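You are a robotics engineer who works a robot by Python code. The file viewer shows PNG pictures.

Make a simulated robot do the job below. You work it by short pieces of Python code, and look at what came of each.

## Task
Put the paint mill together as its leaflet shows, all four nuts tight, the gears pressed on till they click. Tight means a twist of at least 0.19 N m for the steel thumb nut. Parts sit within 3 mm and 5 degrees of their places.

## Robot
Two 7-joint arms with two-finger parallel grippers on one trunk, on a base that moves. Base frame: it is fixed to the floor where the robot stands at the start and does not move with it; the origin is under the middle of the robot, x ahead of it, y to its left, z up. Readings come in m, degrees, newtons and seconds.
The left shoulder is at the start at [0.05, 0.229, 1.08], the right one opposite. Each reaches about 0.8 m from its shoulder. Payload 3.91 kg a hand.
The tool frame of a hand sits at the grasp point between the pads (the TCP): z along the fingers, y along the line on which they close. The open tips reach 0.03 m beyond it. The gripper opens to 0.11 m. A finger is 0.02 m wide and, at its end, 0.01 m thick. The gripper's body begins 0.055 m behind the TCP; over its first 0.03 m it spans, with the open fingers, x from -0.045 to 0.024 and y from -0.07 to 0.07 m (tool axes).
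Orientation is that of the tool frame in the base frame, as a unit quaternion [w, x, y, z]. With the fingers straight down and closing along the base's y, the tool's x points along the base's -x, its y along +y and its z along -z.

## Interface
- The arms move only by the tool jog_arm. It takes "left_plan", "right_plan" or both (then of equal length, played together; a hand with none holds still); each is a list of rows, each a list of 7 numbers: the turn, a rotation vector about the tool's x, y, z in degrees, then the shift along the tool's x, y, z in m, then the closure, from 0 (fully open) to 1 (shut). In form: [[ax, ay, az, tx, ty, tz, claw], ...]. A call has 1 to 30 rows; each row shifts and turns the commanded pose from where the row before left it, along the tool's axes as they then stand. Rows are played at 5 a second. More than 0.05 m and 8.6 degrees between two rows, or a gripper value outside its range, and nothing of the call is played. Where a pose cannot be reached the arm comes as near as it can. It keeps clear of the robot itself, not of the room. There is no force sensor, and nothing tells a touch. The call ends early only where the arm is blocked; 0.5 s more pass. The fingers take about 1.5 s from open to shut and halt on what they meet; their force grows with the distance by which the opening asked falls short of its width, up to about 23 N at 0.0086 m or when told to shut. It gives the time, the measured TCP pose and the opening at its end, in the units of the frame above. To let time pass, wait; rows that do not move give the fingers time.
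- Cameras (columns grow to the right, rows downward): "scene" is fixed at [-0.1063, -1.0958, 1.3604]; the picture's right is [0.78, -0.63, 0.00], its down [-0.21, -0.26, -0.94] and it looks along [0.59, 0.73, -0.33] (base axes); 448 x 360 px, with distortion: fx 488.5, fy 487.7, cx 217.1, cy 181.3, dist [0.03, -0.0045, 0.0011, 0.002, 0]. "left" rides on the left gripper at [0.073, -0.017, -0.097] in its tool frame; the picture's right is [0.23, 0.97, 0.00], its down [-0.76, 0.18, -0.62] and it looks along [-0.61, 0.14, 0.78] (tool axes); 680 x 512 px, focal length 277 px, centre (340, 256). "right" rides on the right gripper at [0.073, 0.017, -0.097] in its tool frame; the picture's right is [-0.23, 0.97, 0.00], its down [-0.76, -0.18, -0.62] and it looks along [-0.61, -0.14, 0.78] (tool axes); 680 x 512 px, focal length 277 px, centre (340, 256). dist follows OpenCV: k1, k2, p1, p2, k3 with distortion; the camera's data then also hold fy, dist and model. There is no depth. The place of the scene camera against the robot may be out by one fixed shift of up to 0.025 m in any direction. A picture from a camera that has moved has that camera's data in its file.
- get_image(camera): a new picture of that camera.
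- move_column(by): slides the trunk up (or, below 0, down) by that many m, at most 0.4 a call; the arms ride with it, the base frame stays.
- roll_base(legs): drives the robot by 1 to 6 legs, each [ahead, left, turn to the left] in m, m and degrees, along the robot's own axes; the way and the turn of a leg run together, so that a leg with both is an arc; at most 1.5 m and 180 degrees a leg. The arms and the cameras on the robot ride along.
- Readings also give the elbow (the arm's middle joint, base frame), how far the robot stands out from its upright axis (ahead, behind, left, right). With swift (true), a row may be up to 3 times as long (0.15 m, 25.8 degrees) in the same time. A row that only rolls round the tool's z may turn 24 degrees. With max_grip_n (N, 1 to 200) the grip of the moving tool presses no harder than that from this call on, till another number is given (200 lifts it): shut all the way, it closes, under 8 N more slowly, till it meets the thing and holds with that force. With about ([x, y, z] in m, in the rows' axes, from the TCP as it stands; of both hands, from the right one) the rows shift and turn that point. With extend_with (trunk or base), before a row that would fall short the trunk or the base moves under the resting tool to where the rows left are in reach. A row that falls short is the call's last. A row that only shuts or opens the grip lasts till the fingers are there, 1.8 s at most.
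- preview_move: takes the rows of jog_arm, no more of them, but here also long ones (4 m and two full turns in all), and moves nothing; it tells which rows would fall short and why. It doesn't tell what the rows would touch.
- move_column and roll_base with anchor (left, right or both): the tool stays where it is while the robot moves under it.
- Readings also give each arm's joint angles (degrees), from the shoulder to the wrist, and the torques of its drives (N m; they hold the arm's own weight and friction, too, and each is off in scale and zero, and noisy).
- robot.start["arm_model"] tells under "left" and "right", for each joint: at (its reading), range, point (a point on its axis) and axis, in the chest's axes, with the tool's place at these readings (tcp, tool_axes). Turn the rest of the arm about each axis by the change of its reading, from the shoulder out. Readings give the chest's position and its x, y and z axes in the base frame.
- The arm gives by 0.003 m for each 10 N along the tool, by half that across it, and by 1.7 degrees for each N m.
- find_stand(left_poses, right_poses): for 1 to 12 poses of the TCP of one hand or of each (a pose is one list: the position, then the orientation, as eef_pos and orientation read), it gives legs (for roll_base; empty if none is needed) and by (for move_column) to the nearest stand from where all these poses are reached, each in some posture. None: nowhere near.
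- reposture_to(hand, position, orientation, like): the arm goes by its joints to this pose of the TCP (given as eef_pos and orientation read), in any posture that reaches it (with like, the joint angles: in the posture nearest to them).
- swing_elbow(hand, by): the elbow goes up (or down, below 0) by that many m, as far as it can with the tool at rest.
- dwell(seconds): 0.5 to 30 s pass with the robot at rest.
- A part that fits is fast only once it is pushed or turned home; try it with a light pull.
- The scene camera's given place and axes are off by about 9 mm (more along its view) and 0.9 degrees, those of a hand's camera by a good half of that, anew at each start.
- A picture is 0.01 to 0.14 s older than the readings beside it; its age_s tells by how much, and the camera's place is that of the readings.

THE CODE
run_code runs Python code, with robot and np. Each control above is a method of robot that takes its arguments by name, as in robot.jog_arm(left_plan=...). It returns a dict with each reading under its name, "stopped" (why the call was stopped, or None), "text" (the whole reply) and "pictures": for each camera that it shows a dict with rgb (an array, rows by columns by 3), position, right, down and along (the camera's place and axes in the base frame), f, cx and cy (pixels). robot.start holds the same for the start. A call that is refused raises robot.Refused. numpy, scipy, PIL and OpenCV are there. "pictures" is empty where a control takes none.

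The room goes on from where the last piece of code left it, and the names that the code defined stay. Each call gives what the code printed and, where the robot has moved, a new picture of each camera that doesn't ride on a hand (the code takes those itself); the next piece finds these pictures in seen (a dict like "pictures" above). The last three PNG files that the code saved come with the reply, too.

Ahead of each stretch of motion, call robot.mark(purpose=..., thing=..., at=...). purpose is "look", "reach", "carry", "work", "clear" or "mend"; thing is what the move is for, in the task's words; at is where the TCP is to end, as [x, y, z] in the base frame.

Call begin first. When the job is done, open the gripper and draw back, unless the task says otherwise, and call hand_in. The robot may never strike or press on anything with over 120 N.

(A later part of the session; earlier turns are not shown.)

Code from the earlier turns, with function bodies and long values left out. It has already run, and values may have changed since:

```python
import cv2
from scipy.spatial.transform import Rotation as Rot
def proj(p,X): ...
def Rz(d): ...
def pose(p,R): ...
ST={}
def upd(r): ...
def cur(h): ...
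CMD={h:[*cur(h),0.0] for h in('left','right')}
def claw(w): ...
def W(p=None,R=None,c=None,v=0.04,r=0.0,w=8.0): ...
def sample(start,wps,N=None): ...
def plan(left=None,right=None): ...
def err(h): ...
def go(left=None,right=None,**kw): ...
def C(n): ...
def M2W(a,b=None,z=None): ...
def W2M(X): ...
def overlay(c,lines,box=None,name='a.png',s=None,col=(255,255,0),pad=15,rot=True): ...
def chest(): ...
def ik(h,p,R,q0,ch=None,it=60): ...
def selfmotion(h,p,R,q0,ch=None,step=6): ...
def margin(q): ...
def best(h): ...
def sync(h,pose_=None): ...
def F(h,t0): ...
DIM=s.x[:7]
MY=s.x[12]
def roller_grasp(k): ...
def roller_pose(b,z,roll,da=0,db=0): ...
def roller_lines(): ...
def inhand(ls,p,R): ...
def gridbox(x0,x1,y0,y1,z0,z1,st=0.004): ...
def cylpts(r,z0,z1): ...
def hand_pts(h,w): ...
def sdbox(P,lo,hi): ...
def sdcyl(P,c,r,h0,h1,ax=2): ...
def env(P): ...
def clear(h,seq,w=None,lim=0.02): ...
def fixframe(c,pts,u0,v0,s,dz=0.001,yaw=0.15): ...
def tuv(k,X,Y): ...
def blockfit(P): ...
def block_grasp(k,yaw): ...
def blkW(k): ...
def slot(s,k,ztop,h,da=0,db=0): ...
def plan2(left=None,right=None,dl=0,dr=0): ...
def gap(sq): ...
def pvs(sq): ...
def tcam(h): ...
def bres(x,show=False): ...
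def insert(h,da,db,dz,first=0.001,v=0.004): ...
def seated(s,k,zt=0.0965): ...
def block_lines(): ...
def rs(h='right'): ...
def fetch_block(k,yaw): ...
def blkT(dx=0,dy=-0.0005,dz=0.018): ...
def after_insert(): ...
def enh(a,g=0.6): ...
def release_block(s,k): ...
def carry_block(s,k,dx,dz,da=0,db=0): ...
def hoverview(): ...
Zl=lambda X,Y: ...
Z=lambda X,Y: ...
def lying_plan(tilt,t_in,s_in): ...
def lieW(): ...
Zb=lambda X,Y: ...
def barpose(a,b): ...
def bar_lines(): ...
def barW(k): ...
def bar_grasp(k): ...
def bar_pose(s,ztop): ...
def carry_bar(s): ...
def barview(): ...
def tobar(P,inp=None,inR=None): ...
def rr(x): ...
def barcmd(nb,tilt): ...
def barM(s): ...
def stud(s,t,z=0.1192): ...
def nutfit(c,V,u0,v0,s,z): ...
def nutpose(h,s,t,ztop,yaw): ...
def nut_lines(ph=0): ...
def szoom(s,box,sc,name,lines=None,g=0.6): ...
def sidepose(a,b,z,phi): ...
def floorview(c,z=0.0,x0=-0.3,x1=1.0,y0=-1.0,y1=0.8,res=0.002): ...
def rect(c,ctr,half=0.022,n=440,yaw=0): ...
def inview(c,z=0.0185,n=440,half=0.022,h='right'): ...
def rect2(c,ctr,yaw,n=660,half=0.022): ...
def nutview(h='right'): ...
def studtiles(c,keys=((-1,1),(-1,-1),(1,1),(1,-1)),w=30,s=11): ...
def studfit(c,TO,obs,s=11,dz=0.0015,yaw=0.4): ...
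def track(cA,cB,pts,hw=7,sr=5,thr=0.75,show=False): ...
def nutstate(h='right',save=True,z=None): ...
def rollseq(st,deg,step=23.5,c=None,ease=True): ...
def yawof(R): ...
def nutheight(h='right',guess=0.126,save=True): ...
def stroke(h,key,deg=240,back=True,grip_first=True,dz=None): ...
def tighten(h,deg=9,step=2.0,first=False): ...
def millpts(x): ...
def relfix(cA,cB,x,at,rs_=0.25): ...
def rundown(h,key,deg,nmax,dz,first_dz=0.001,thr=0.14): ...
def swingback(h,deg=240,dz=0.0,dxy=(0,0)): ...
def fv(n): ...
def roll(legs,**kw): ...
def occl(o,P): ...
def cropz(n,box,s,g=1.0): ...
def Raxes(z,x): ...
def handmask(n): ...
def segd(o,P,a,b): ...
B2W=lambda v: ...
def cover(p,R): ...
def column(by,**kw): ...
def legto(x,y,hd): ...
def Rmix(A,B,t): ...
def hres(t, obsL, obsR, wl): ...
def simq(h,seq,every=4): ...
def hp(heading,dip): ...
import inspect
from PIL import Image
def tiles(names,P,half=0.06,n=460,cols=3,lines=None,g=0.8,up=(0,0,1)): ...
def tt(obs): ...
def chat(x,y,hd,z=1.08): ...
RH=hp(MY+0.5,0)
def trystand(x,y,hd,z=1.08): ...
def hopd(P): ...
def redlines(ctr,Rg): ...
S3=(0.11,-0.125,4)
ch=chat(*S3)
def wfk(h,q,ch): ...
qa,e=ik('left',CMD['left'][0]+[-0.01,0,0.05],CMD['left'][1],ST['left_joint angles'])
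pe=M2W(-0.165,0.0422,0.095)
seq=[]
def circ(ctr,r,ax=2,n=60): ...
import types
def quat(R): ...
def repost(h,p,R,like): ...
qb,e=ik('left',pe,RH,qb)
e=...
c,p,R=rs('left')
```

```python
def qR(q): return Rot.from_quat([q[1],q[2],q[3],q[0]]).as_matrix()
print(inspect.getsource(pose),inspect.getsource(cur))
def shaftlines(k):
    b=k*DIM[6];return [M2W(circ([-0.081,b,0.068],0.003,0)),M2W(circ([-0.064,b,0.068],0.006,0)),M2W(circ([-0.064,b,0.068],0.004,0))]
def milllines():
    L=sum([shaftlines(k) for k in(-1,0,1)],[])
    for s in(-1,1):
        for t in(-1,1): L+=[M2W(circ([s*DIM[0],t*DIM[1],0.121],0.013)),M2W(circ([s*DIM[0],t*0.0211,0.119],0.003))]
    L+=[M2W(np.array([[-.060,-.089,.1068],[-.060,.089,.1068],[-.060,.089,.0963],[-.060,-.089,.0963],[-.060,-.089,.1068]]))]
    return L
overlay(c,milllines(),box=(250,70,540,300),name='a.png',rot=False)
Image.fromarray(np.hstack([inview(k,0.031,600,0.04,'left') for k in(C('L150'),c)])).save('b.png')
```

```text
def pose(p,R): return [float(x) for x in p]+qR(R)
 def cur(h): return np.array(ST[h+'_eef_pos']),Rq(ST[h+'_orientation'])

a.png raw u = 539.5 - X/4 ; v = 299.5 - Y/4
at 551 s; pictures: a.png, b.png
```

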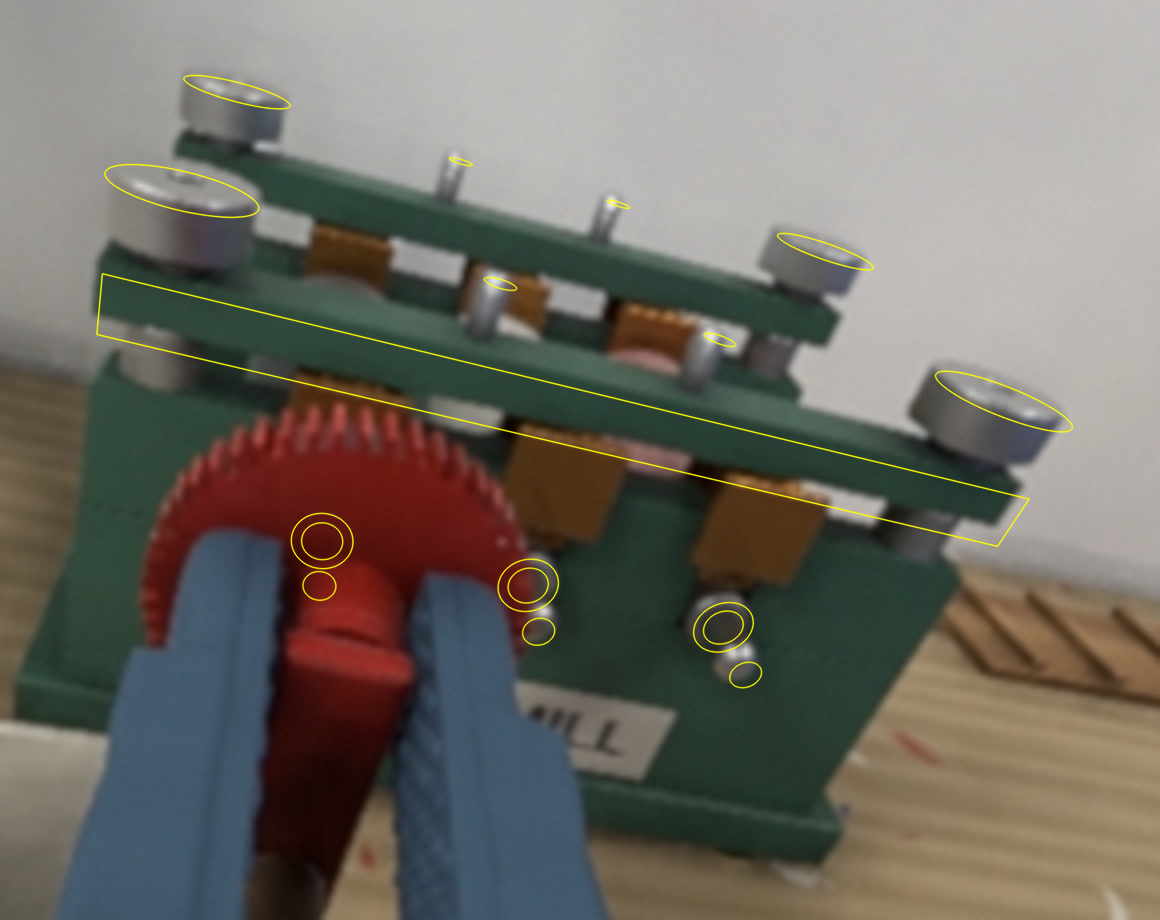

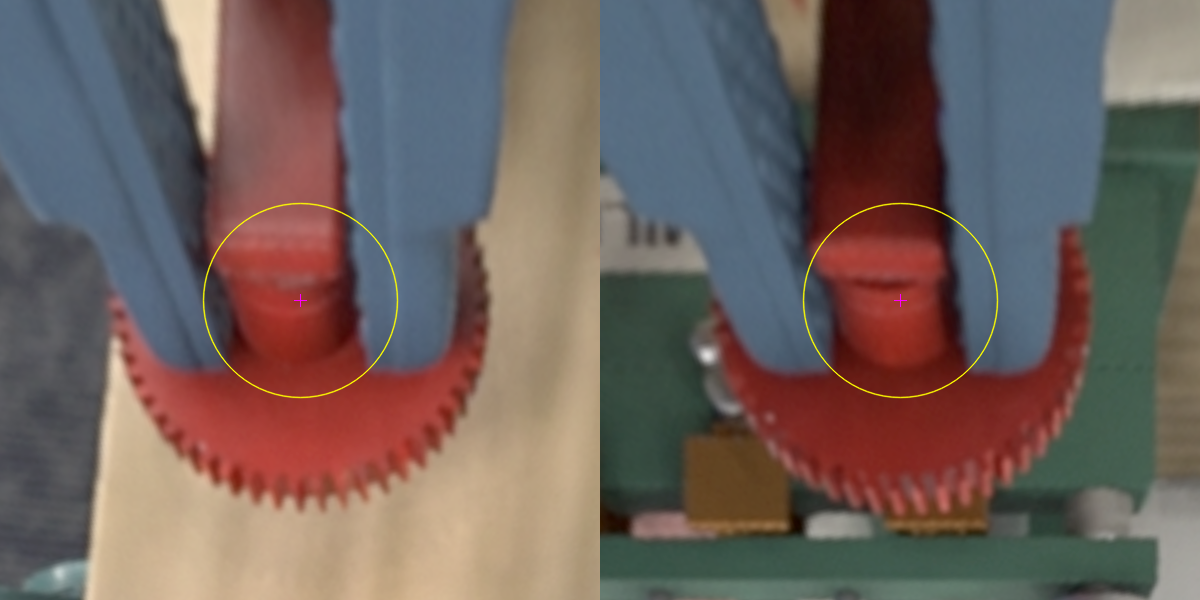

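```python
qR=quat
RH2=RH@Rz(90);print(RH2.round(2))
w1=[W(M2W(-0.150,0.0422,0.090),RH@Rz(75),v=0.02,w=15,r=0.008),W(M2W(-0.135,0.0422,0.069),RH2,v=0.012,w=15)]
sq=plan(left=w1);clear('left',sq['left'],w=0.018);simq('left',sq['left'],2);pvs(sq)
s2=sample(sq['left'][-1],[W(M2W(-0.100,0.0422,0.069),v=0.01)]);clear('left',s2,w=0.018)
pvs({'left':sq['left']+s2})
for a_ in(-0.135,-0.103):
    S_=selfmotion('left',M2W(a_,0.0422,0.069),RH2,[109.5,-16.6,-146.2,121.9,27.1,-111.8,-108.5]);S_=(S_+180)%360-180
    for q in S_[::2]:
        if margin(q)>-3: print(a_,q.round(),'m %.0f'%margin(q),wfk('left',q,chest())[2][3].round(2))
```

```text
[[ 0.08 -0.    1.  ]
 [-1.   -0.    0.08]
 [ 0.   -1.   -0.  ]]
left 9 {'finger/hopper': (0.0085, 8), 'body/table': (0.0165, 8)}
left [ 111.  -18. -147.  121.   29. -111.  -23.] [ 0.43 -0.04  1.16] 
left [ 115.  -25. -151.  121.   35. -105.  -43.] [ 0.41 -0.07  1.18] 
left [ 119.  -32. -155.  120.   41.  -99.  -63.] [ 0.38 -0.1   1.19] 
left [ 120.  -38. -159.  117.   44.  -94.  -79.] [ 0.36 -0.12  1.18] 
left [ 117.  -41. -163.  114.   44.  -92.  -86.] [ 0.36 -0.13  1.17] 
every row is in reach
left 5 {'finger/roller': (0.0025, 3), 'finger/hopper': (0.0086, 0), 'body/table': (0.0089, 2), 'body/hopper': (0.0012, 4), 'finger/frame': (0.0101, 4), 'finger/bar': (0.0129, 4)}
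every row is in reach
-0.135 [  99.   -6. -143.  114.   12. -111. -122.] m 4 [0.45 0.09 1.11]
-0.135 [  91.    3. -135.  114.   -1. -112. -135.] m 3 [0.46 0.13 1.07]
-0.135 [  81.   11. -126.  114.  -14. -111. -148.] m 4 [0.45 0.17 1.02]
-0.135 [  71.   17. -115.  114.  -25. -106. -161.] m 9 [0.42 0.2  0.97]
-0.135 [  59.   21. -103.  114.  -35. -100. -172.] m 0 [0.39 0.22 0.92]
-0.135 [ 33.  21. -76. 114. -52. -83. 170.] m 2 [0.3  0.21 0.83]
-0.135 [ 20.  17. -63. 114. -58. -72. 162.] m 10 [0.25 0.19 0.8 ]
-0.135 [  8.   9. -52. 114. -64. -60. 155.] m 17 [0.2  0.15 0.77]
-0.135 [ -2.  -1. -41. 114. -68. -46. 147.] m 22 [0.15 0.09 0.77]
-0.135 [-11. -12. -32. 114. -71. -32. 139.] m 11 [0.11 0.03 0.78]
-0.135 [-18. -25. -25. 114. -69. -19. 128.] m -2 [ 0.09 -0.03  0.81]
-0.103 [ 100.   -5. -144.  110.   11. -105. -123.] m 3 [0.45 0.09 1.11]
-0.103 [  91.    5. -135.  110.   -2. -106. -136.] m 9 [0.46 0.14 1.07]
-0.103 [  82.   13. -124.  110.  -14. -104. -149.] m 11 [0.44 0.18 1.02]
-0.103 [  71.   18. -112.  110.  -25. -100. -161.] m 11 [0.42 0.21 0.97]
-0.103 [  59.   22.  -99.  110.  -34.  -94. -172.] m 0 [0.39 0.22 0.92]
-0.103 [ 33.  20. -72. 110. -50. -77. 170.] m 2 [0.31 0.21 0.83]
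-0.103 [ 21.  14. -59. 110. -56. -67. 162.] m 10 [0.26 0.18 0.8 ]
-0.103 [ 10.   6. -47. 110. -62. -55. 153.] m 19 [0.21 0.13 0.77]
-0.103 [  0.  -4. -36. 110. -66. -42. 145.] m 19 [0.17 0.08 0.77]
-0.103 [ -7. -16. -27. 110. -67. -28. 135.] m 7 [0.13 0.01 0.78]
at 551 s; pictures: scene
```

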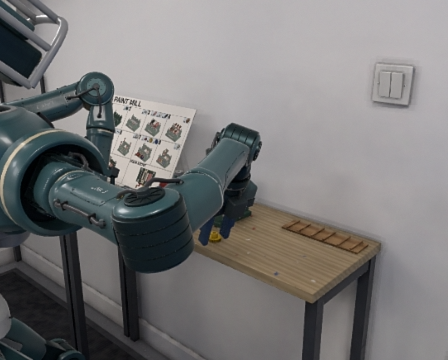

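```python
w1=[W(M2W(-0.150,0.0430,0.090),RH@Rz(75),v=0.02,w=8,r=0.008),W(M2W(-0.135,0.0430,0.070),RH2,v=0.01,w=8)]
go(left=w1)
c,p,R=rs('left');print(c['name'],W2M(p),ST['left_elbow'],ST['chest position'])
Image.fromarray(c['rgb']).resize((1360,1024),Image.BICUBIC).rotate(-90,expand=True).save('l.png')
a=overlay(c,milllines(),box=(200,0,480,300),name=None,rot=False,s=4);Image.fromarray(a).rotate(-90,expand=True).save('a.png')
```

```text
left t 554.3 n 13 pos [0.567, -0.0589, 0.8666] err mm [-0.2 -0.4 -0.3] deg [-0.1 -0.  -0.2] w 0.0175 q [101.0, -8.7, -145.6, 114.7, 14.9, -110.2, -117.9] tq [9.45, -0.03, 3.66, 0.57, -0.5, -0.65, -0.01]
L152 [-0.1358  0.0431  0.0693] [0.4509, 0.073, 1.1174] [0.1113, -0.121, 1.0771]
None raw u = 479.5 - X/4 ; v = 299.5 - Y/4
at 554 s; pictures: scene, l.png, a.png
```

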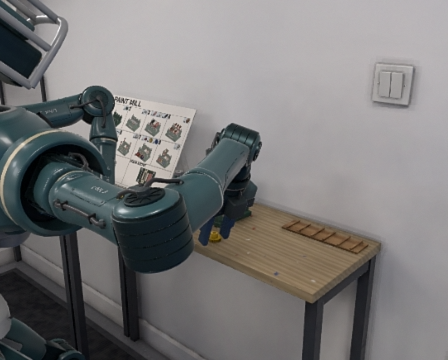

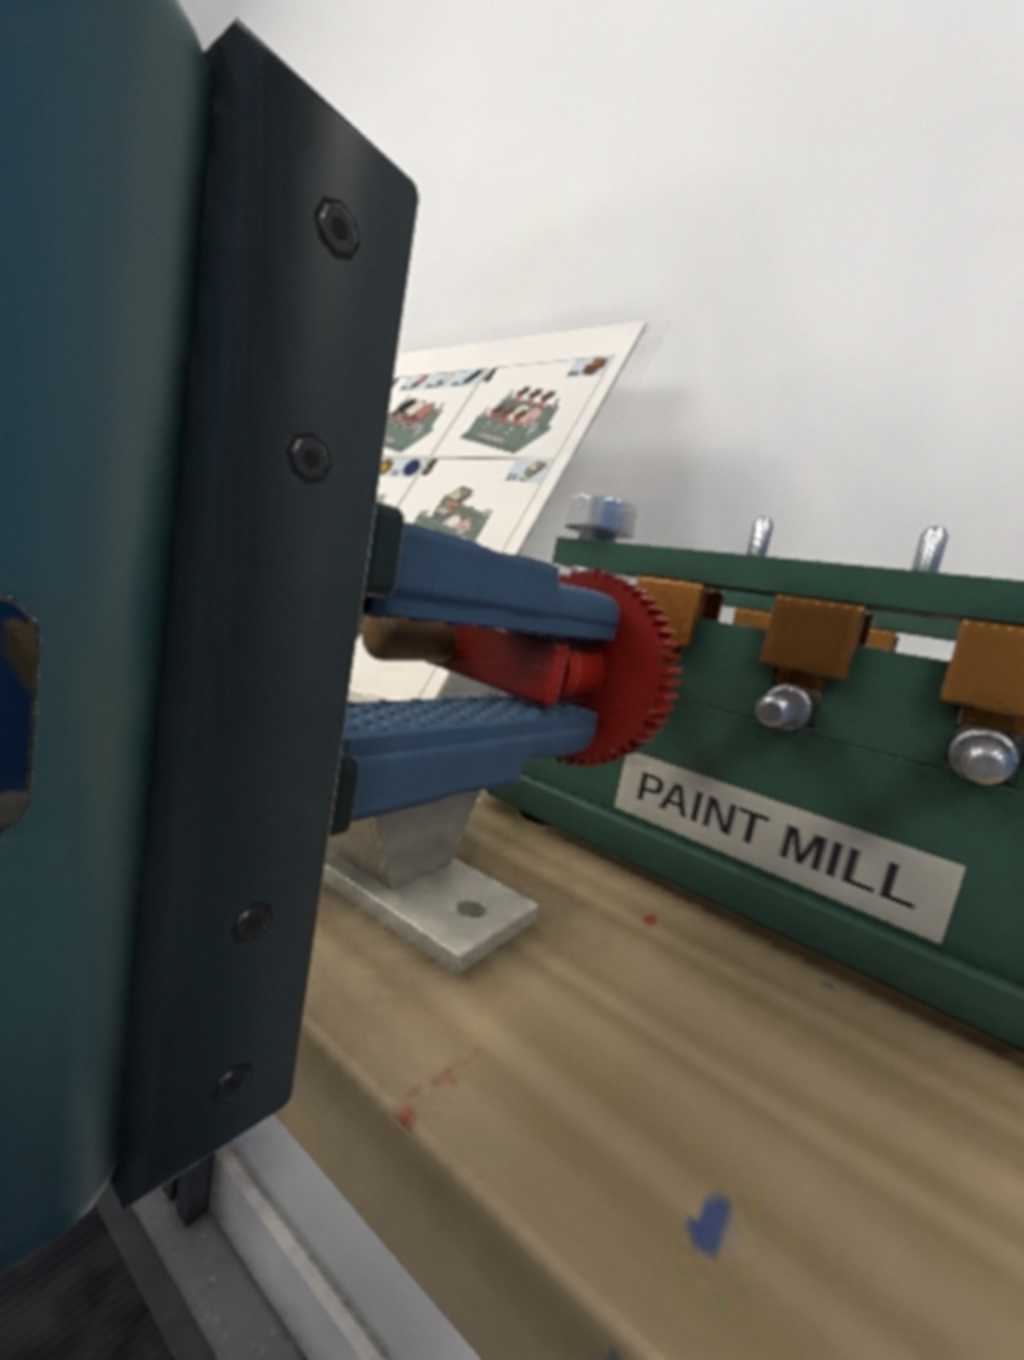

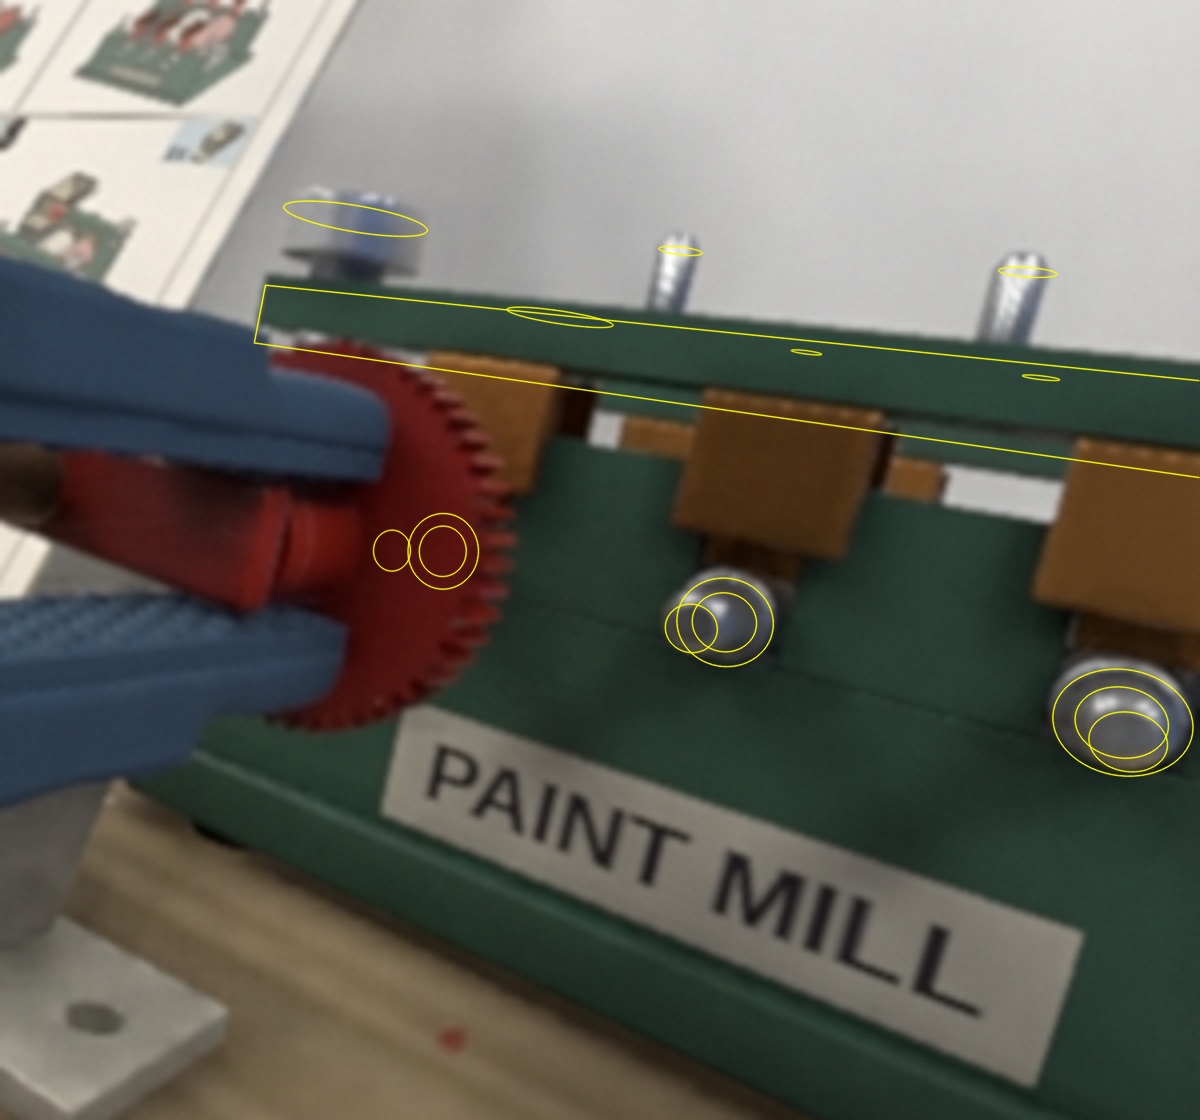

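```python
def arect(c,a,b0,z0,hb,hz,sc=10000,g=0.7,circles=(),grid=True):
    "picture rectified on the mill plane a; left = +b"
    nb=int(2*hb*sc);nz=int(2*hz*sc);B,Z=np.meshgrid(b0+hb-(np.arange(nb)+.5)/sc,z0+hz-(np.arange(nz)+.5)/sc)
    P=M2W(np.stack([0*B+a,B,Z],-1).reshape(-1,3));m=proj(c,P).reshape(nz,nb,2).astype(np.float32)
    im=enh(cv2.remap(c['rgb'],m[...,0],m[...,1],cv2.INTER_CUBIC),g)
    for b,z,r in circles:
        u=(int(round(((b0+hb-b)*sc-.5)*16)),int(round(((z0+hz-z)*sc-.5)*16)));cv2.circle(im,u,int(r*sc*16),(255,255,0),1,cv2.LINE_AA,4);cv2.drawMarker(im,(u[0]//16,u[1]//16),(255,0,255),0,8,1)
    return im
pM=W2M(p);print(pM,(Rz(MY).T@R).round(3))
A=arect(c,-0.064,-0.021,0.070,0.034,0.012,20000,circles=[(0,0.069,0.0062),(-0.0422,0.069,0.0062)])
B=arect(c,-0.081,-0.021,0.070,0.034,0.012,20000,circles=[(0,0.069,0.004),(-0.0422,0.069,0.004)])
Image.fromarray(np.vstack([A,B])).save('a.png')
G=arect(c,pM[0]+0.031,pM[1],pM[2],0.034,0.03,18000,circles=[(pM[1],pM[2],0.026),(pM[1],pM[2],0.0238),(pM[1],pM[2],0.009)]);Image.fromarray(G).save('b.png')
```

```text
[-0.1358  0.0431  0.0693] [[ 0.005  0.001  1.   ]
 [-1.    -0.002  0.005]
 [ 0.002 -1.     0.001]]
at 554 s; pictures: a.png, b.png
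```

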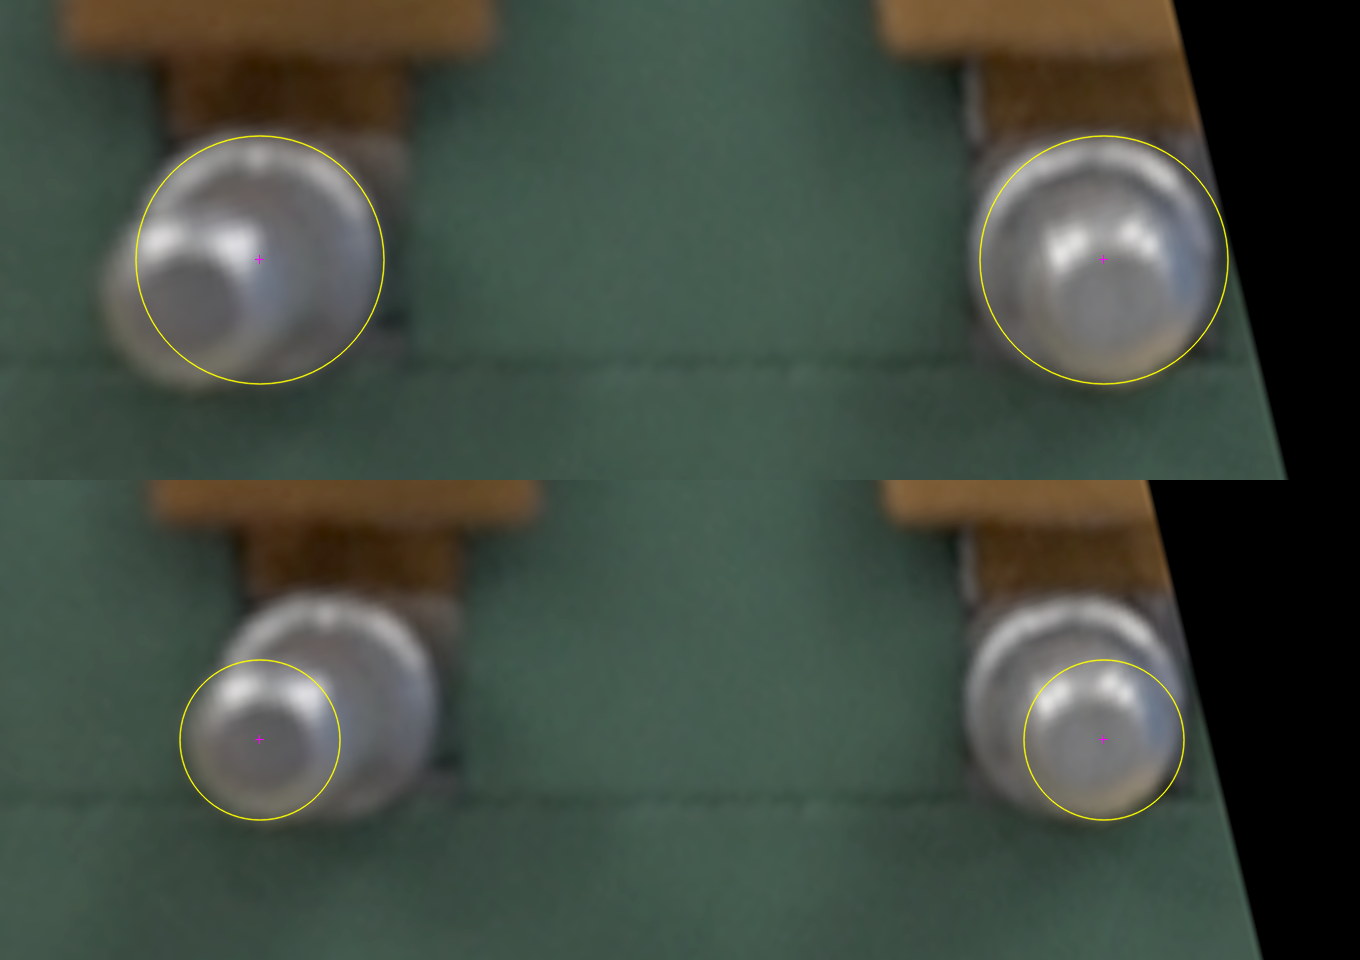

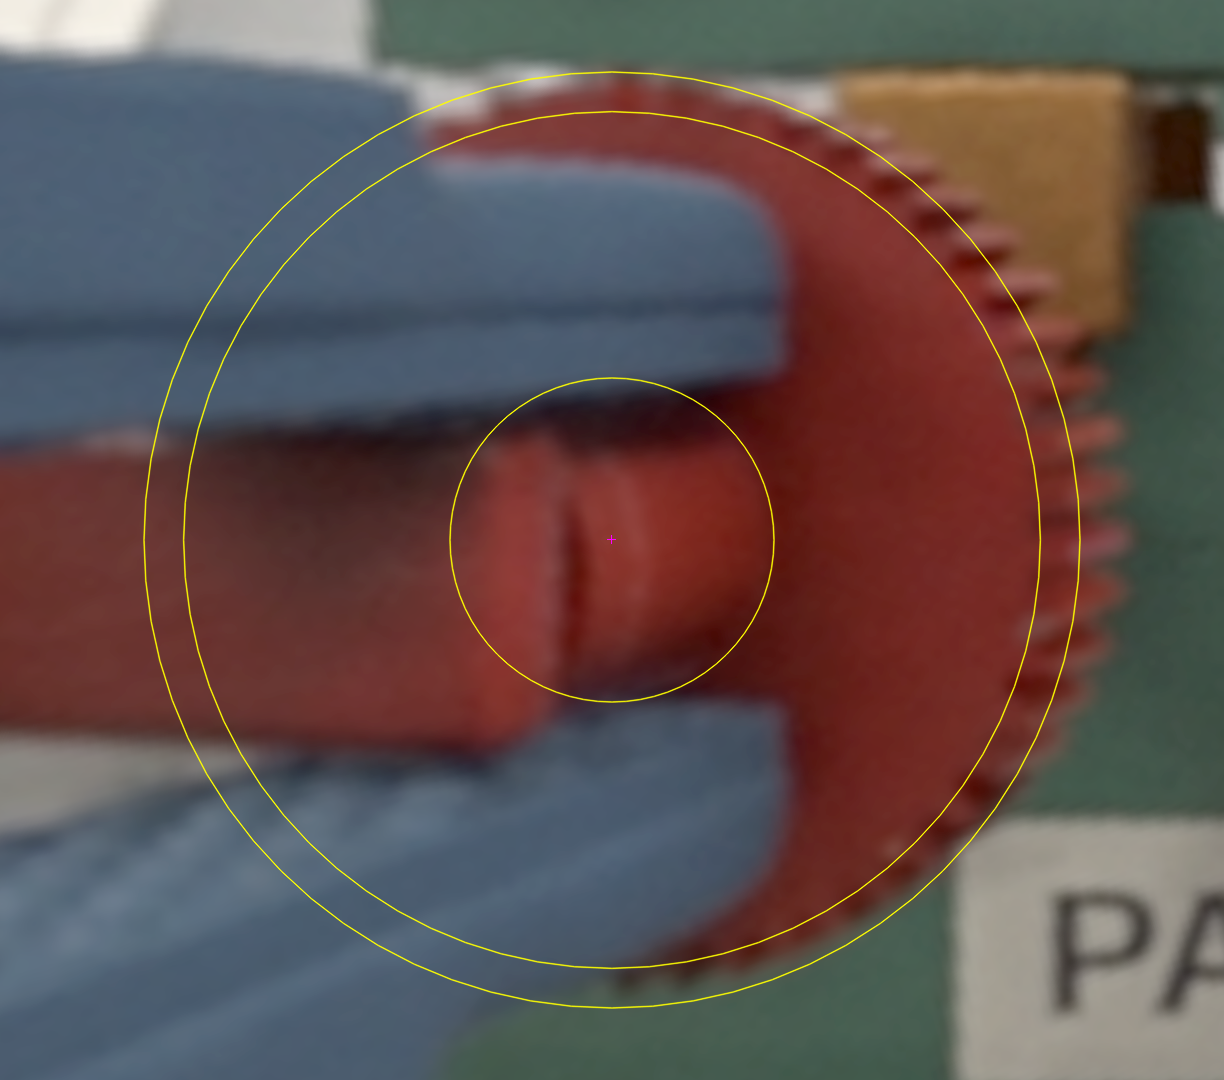

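```python
RM=Rz(MY+0.5)
def adv(h,da,db=0,dz=0,v=0.004,R=None,t0=None,first=None):
    t0=np.array(ST[h+'_joint torques']) if t0 is None else t0
    p0=CMD[h][0].copy();wp=[]
    if first is not None: wp.append(W(p0+RM@[first,db,dz],R,v=v))
    wp.append(W(p0+RM@[da,db,dz],R,v=v))
    go(**{h:wp});f=F(h,t0);print('force (mill axes)',(RM.T@f[0]).round(1),(RM.T@f[1]).round(2),'TCP',W2M(best(h)[0]).round(4),'cmd',W2M(CMD[h][0]).round(4))
robot.mark(purpose='work',thing='red crank gear',at=list(map(float,M2W(-0.103,0.0418,0.0683))))
adv('left',0.013,-0.0013,-0.001,first=0.008)
def chk(h,ks=(0,-1),gz=0.031,name='a.png',z=0.069):
    c,p,R=rs(h);pM=W2M(p);print(c['name'],pM.round(4),(Rz(MY).T@R)[:,2].round(4))
    A=arect(c,-0.081,0.0,0.068,0.07,0.03,10000,circles=[(k*DIM[6],z,0.004) for k in(-1,0,1)])
    G=arect(c,pM[0]+gz,0.0,0.068,0.07,0.03,10000,circles=[(pM[1],pM[2],0.026),(pM[1],pM[2],0.0238)])
    Image.fromarray(np.vstack([A,G])).save(name);return c
c=chk('left');tqA=np.array(ST['left_joint torques'])
```

```text
left t 555.8 n 5 pos [0.5809, -0.0593, 0.8668] err mm [ 0.7 -0.6  0.9] deg [-0.1 -0.  -0.2] w 0.0175 q [97.8, -3.4, -141.9, 112.7, 8.6, -108.9, -124.7] tq [9.86, 0.01, 4.02, 0.06, -0.71, -0.61, -0.07]
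force (mill axes) [ 1.7 -1.2  0.5] [ 0.06 -0.01  0.02] TCP [-0.1224  0.0415  0.069 ] cmd [-0.122   0.0418  0.069 ]
L153 [-0.1224  0.0415  0.069 ] [1.     0.0057 0.0005]
at 556 s; pictures: scene, a.png
```

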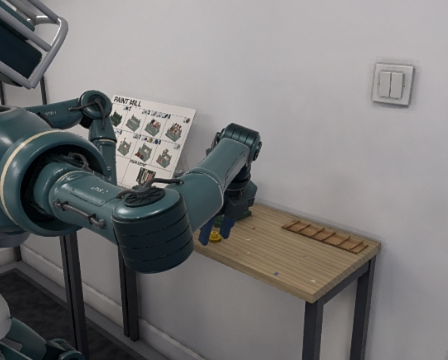

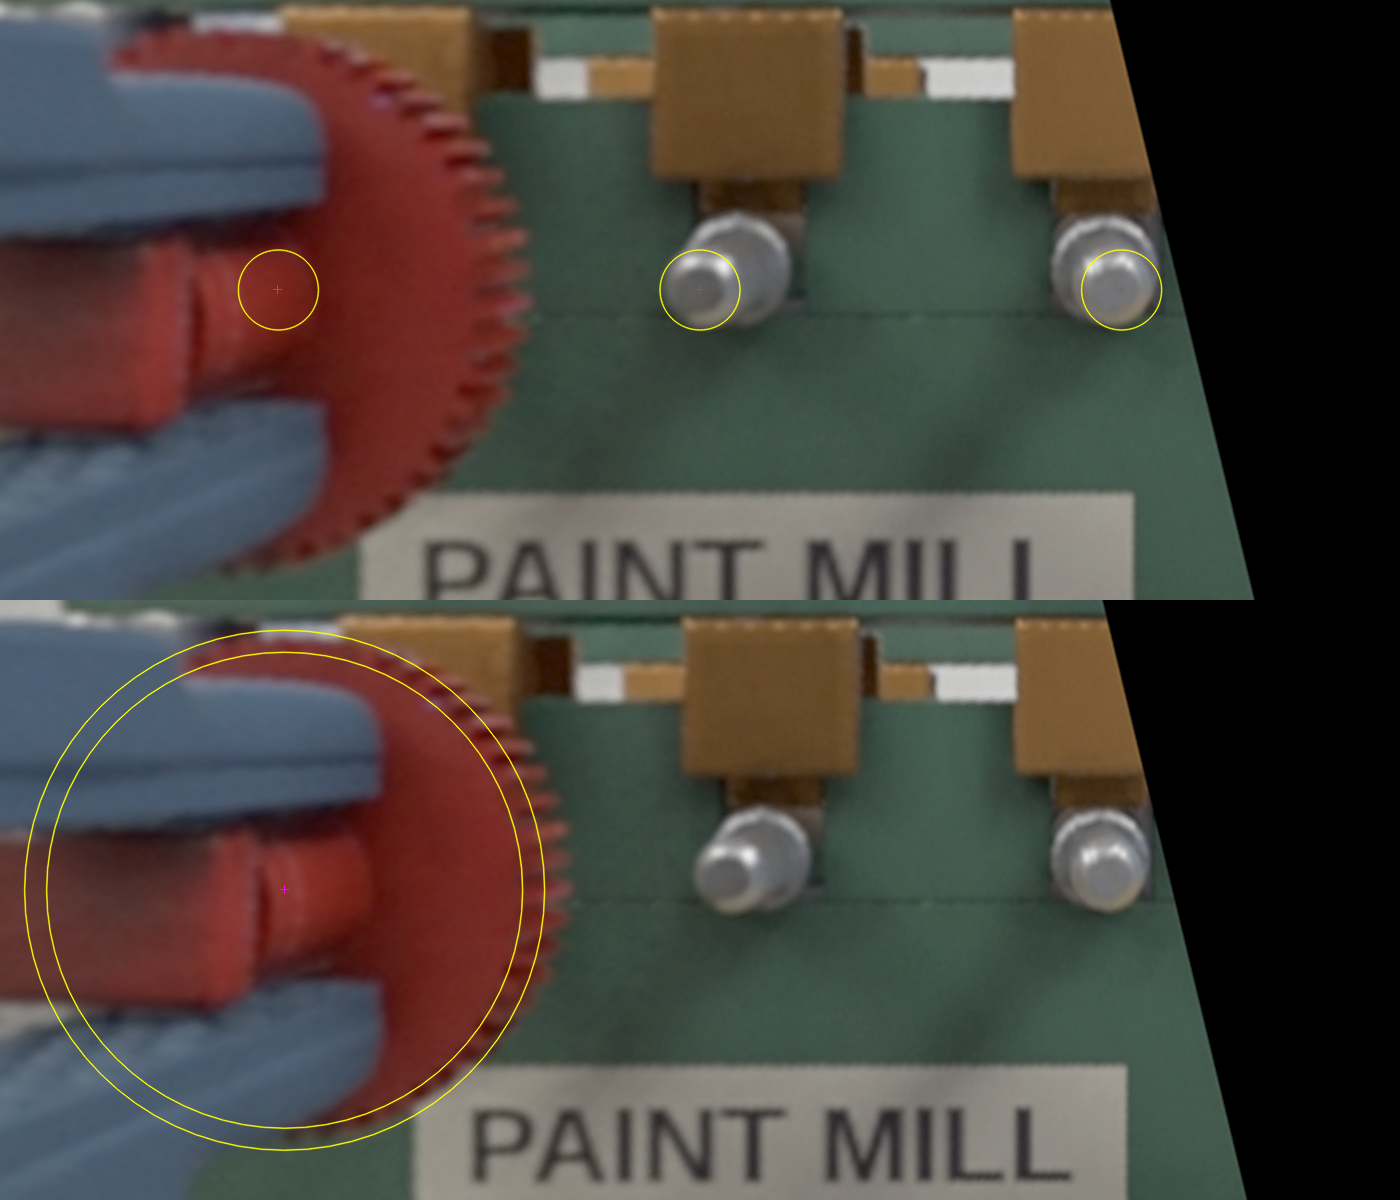

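```python
adv('left',0.008,0.0002,-0.0003,v=0.003,first=0.001,t0=tqA)
c=chk('left')
```

```text
left t 556.9 n 4 pos [0.5889, -0.0574, 0.8668] err mm [0.7 0.5 1.2] deg [-0.2 -0.  -0.3] w 0.0175 q [95.0, 0.3, -139.0, 111.4, 3.8, -107.8, -129.6] tq [9.41, 0.06, 4.7, -0.02, -0.52, -0.68, -0.14]
force (mill axes) [-0.4 -1.3  0.4] [0.06 0.14 0.4 ] TCP [-0.1143  0.0422  0.0694] cmd [-0.114   0.0421  0.0687]
L154 [-0.1143  0.0422  0.0694] [1.     0.0031 0.0003]
at 557 s; pictures: scene, a.png
```

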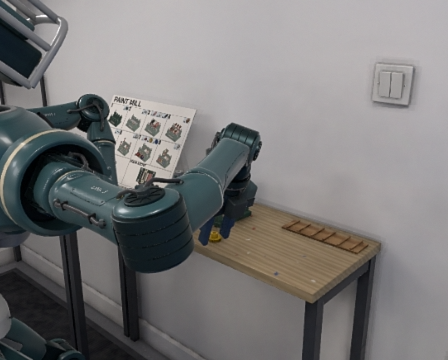

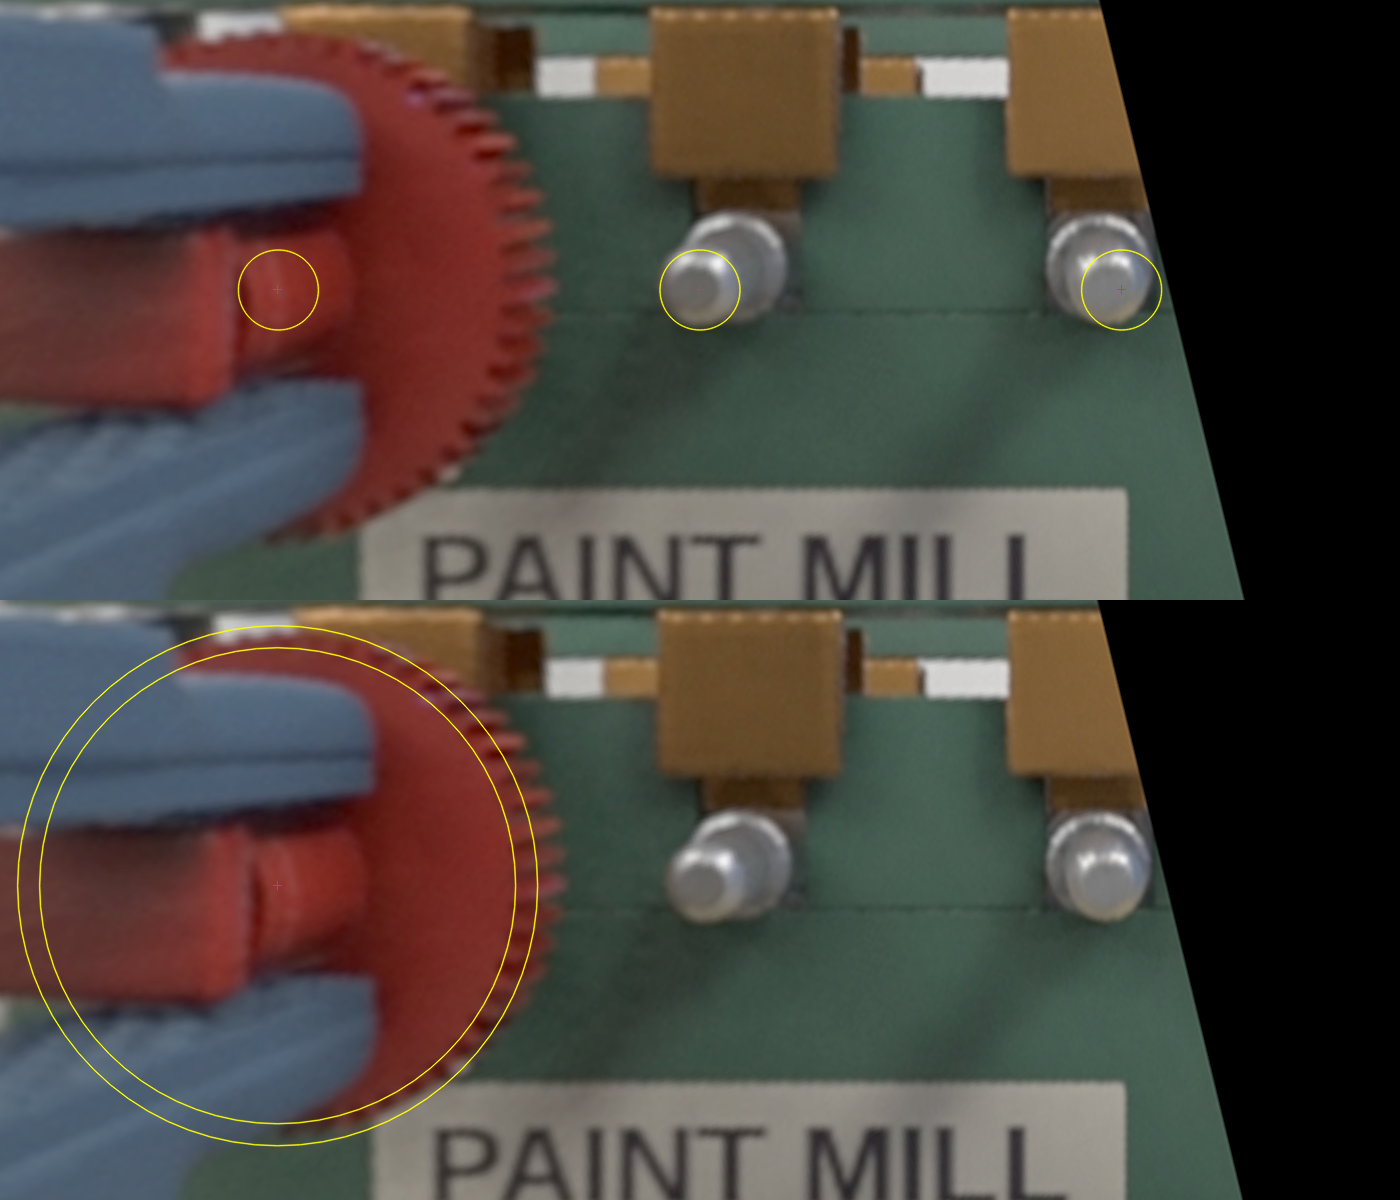

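```python
tqB=np.array(ST['left_joint torques'])
adv('left',0.012,0,0,v=0.003,t0=tqB)
c=chk('left')
```

```text
left t 558.3 n 5 pos [0.5992, -0.0576, 0.8665] err mm [-0.9 -0.7  0.9] deg [-0.2 -0.1 -0.2] w 0.0175 q [89.9, 5.8, -133.4, 109.6, -3.7, -106.0, -137.6] tq [10.33, 0.21, 5.06, -0.84, -0.74, -0.45, -0.07]
force (mill axes) [ 3.6 -1.2  0.2] [-0.07  0.03 -0.09] TCP [-0.1035  0.0418  0.0694] cmd [-0.102   0.0422  0.0687]
L155 [-0.1035  0.0418  0.0694] [1.     0.0048 0.0023]
at 558 s; pictures: scene, a.png
```

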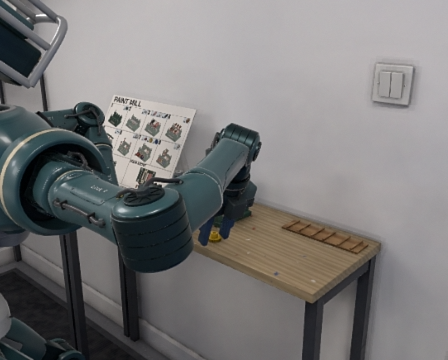

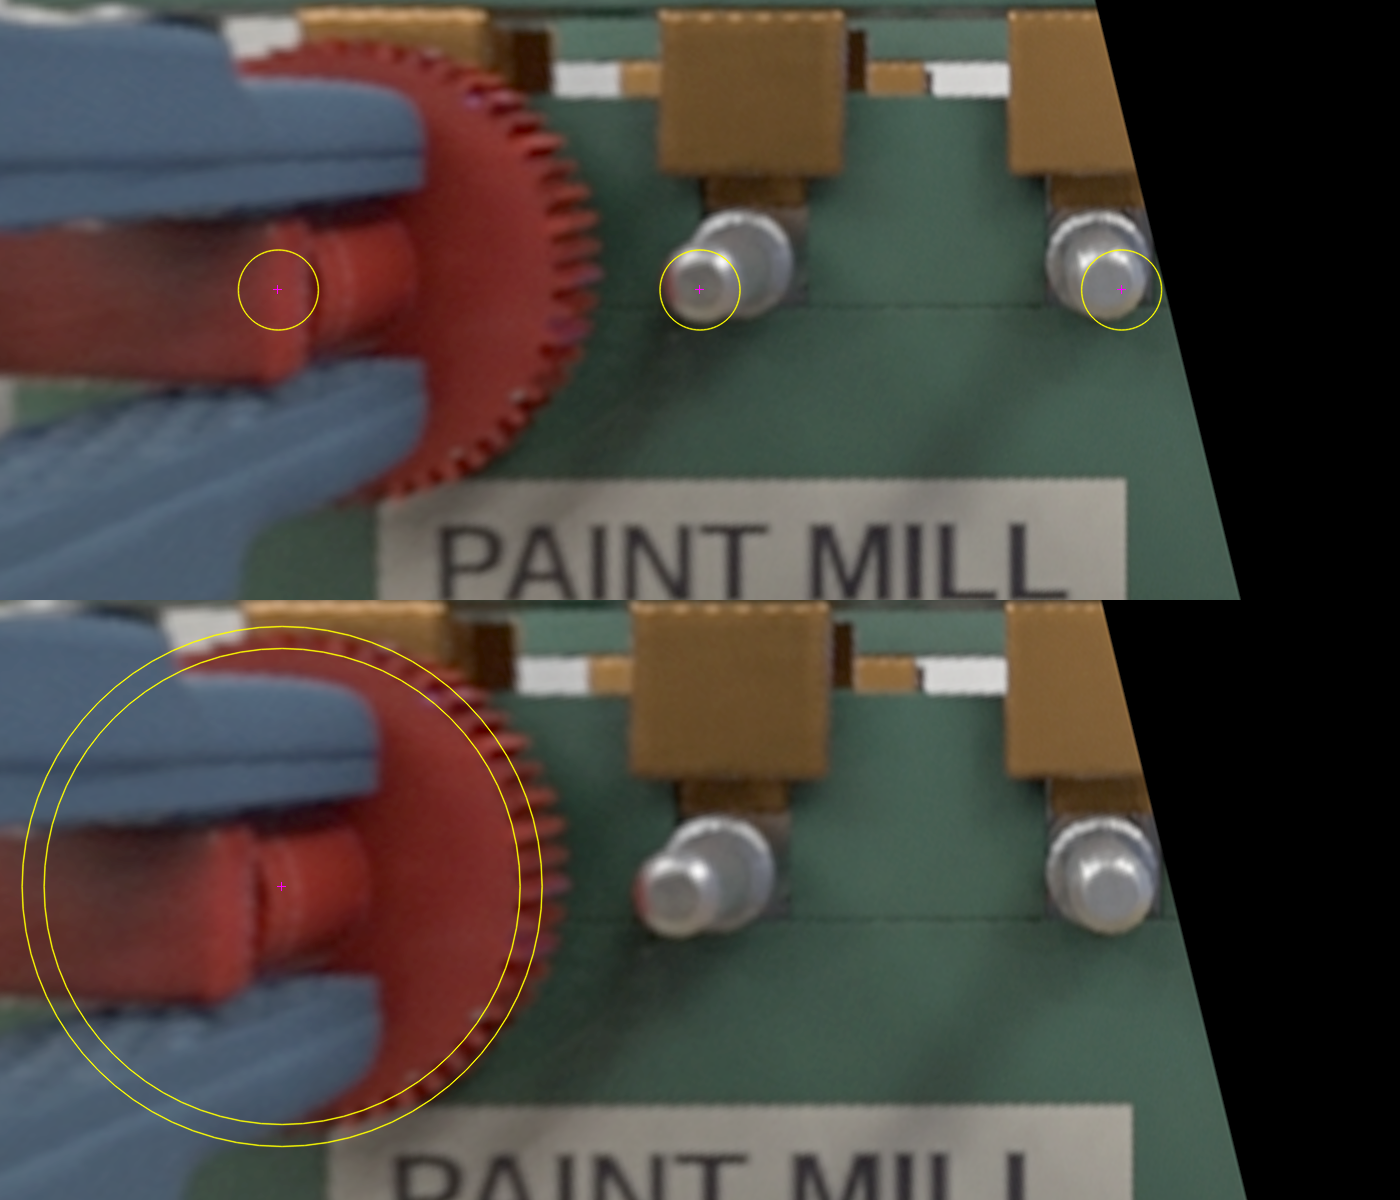

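```python
cB=c
for i in range(2):
    adv('left',0.0025,0,0,v=0.0015,t0=tqB)
    f=RM.T@F('left',tqB)[0]
    if f[0]>17: break
c=chk('left')
```

```text
left t 558.9 n 2 pos [0.5992, -0.0576, 0.8664] err mm [-3.4 -0.9  0.8] deg [-0.2 -0.2 -0.3] w 0.0175 q [89.9, 5.8, -133.4, 109.5, -3.8, -105.9, -137.5] tq [10.22, 0.37, 5.31, -3.07, -0.34, -0.09, -0.08]
force (mill axes) [10.7 -4.7 -3.1] [-0.06 -0.06  0.53] TCP [-0.1034  0.0418  0.0693] cmd [-0.0995  0.0422  0.0687]
left t 559.6 n 2 pos [0.5997, -0.0577, 0.8665] err mm [-5.4 -1.2  0.9] deg [-0.2 -0.1 -0.4] w 0.0177 q [90.0, 5.9, -133.3, 109.5, -3.7, -105.6, -137.6] tq [11.85, 1.82, 5.49, -4.78, -0.61, -0.2, -0.11]
force (mill axes) [16.5 -4.1 -2.2] [-0.03 -0.14  0.32] TCP [-0.1036  0.0412  0.0694] cmd [-0.097   0.0422  0.0687]
L156 [-0.1036  0.0412  0.0694] [1.     0.0027 0.0008]
at 560 s; pictures: scene, a.png
```

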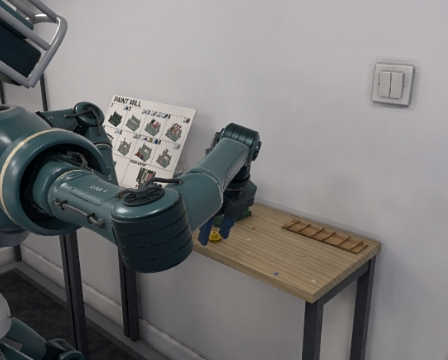

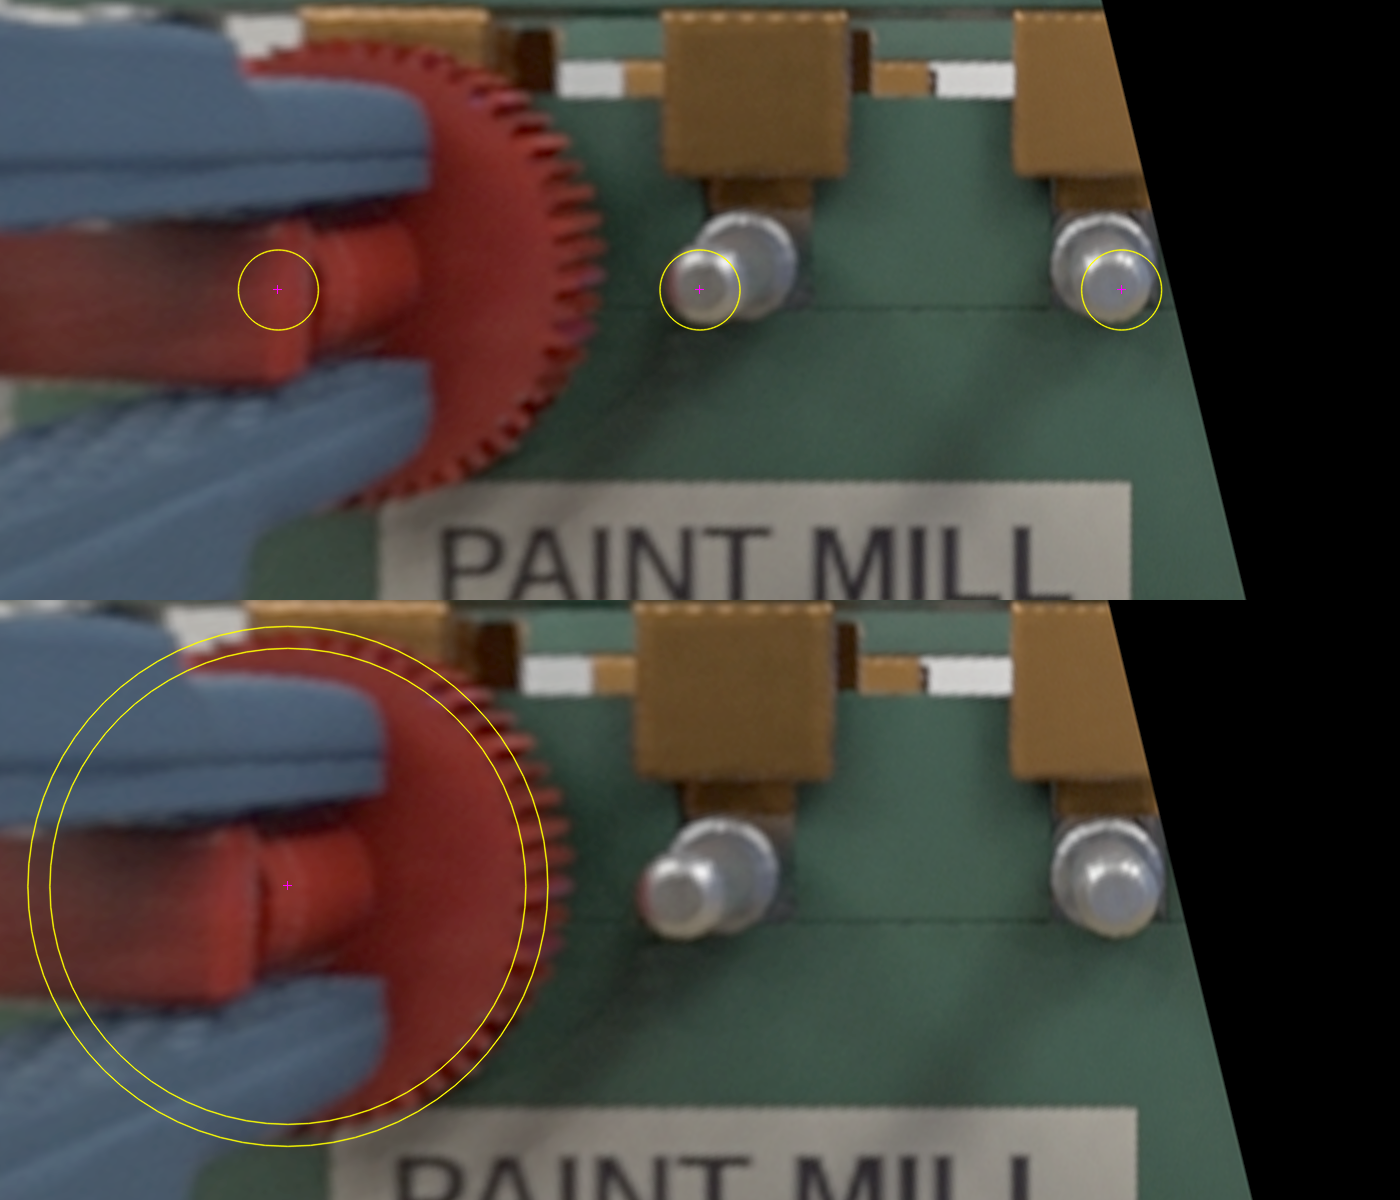

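```python
cC=c
adv('left',0.0025,0,0,v=0.0015,t0=tqB)
c=chk('left')
def dimg(cs,box,s=4,rot=0):
    return np.hstack([np.array(Image.fromarray(k['rgb']).crop(box).resize(((box[2]-box[0])*s,(box[3]-box[1])*s),Image.BICUBIC).rotate(rot,expand=True)) for k in cs])
def shift(cA,cB,box):
    A=cv2.cvtColor(cA['rgb'],cv2.COLOR_RGB2GRAY).astype(np.float32);B=cv2.cvtColor(cB['rgb'],cv2.COLOR_RGB2GRAY).astype(np.float32)
    x0,y0,x1,y1=box;m=12;up=5
    T_=cv2.resize(A[y0:y1,x0:x1],None,fx=up,fy=up,interpolation=cv2.INTER_CUBIC);S_=cv2.resize(B[max(y0-m,0):y1+m,max(x0-m,0):x1+m],None,fx=up,fy=up,interpolation=cv2.INTER_CUBIC)
    M=cv2.matchTemplate(S_,T_,cv2.TM_CCOEFF_NORMED);j,i=np.unravel_index(M.argmax(),M.shape);return round(i/up-min(m,x0),1),round(j/up-min(m,y0),1),round(float(M.max()),2)
for k in(cC,c): print('gear',shift(cB,k,(315,174,355,192)),'hub',shift(cB,k,(326,215,346,240)),'label',shift(cB,k,(385,130,425,180)),'finger',shift(cB,k,(290,198,322,240)))
```

```text
left t 560.2 n 2 pos [0.5997, -0.0578, 0.8665] err mm [-7.9 -1.5  0.9] deg [-0.2 -0.1 -0.4] w 0.0176 q [89.9, 5.9, -133.3, 109.4, -3.6, -105.5, -137.6] tq [12.76, 2.1, 5.39, -7.36, -0.65, -0.08, -0.09]
force (mill axes) [24.3 -6.6 -4.7] [-0.05 -0.54  0.62] TCP [-0.1035  0.0411  0.0693] cmd [-0.0945  0.0423  0.0687]
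L157 [-0.1035  0.0411  0.0693] [1.     0.0028 0.0007]
gear (np.float64(0.0), np.float64(0.4), 0.97) hub (np.float64(0.2), np.float64(0.6), 0.97) label (np.float64(0.0), np.float64(0.6), 1.0) finger (np.float64(0.0), np.float64(0.2), 0.99)
gear (np.float64(0.0), np.float64(0.4), 0.98) hub (np.float64(0.2), np.float64(0.6), 0.97) label (np.float64(-0.2), np.float64(0.8), 1.0) finger (np.float64(0.0), np.float64(0.2), 0.99)
at 560 s; pictures: scene, a.png
```

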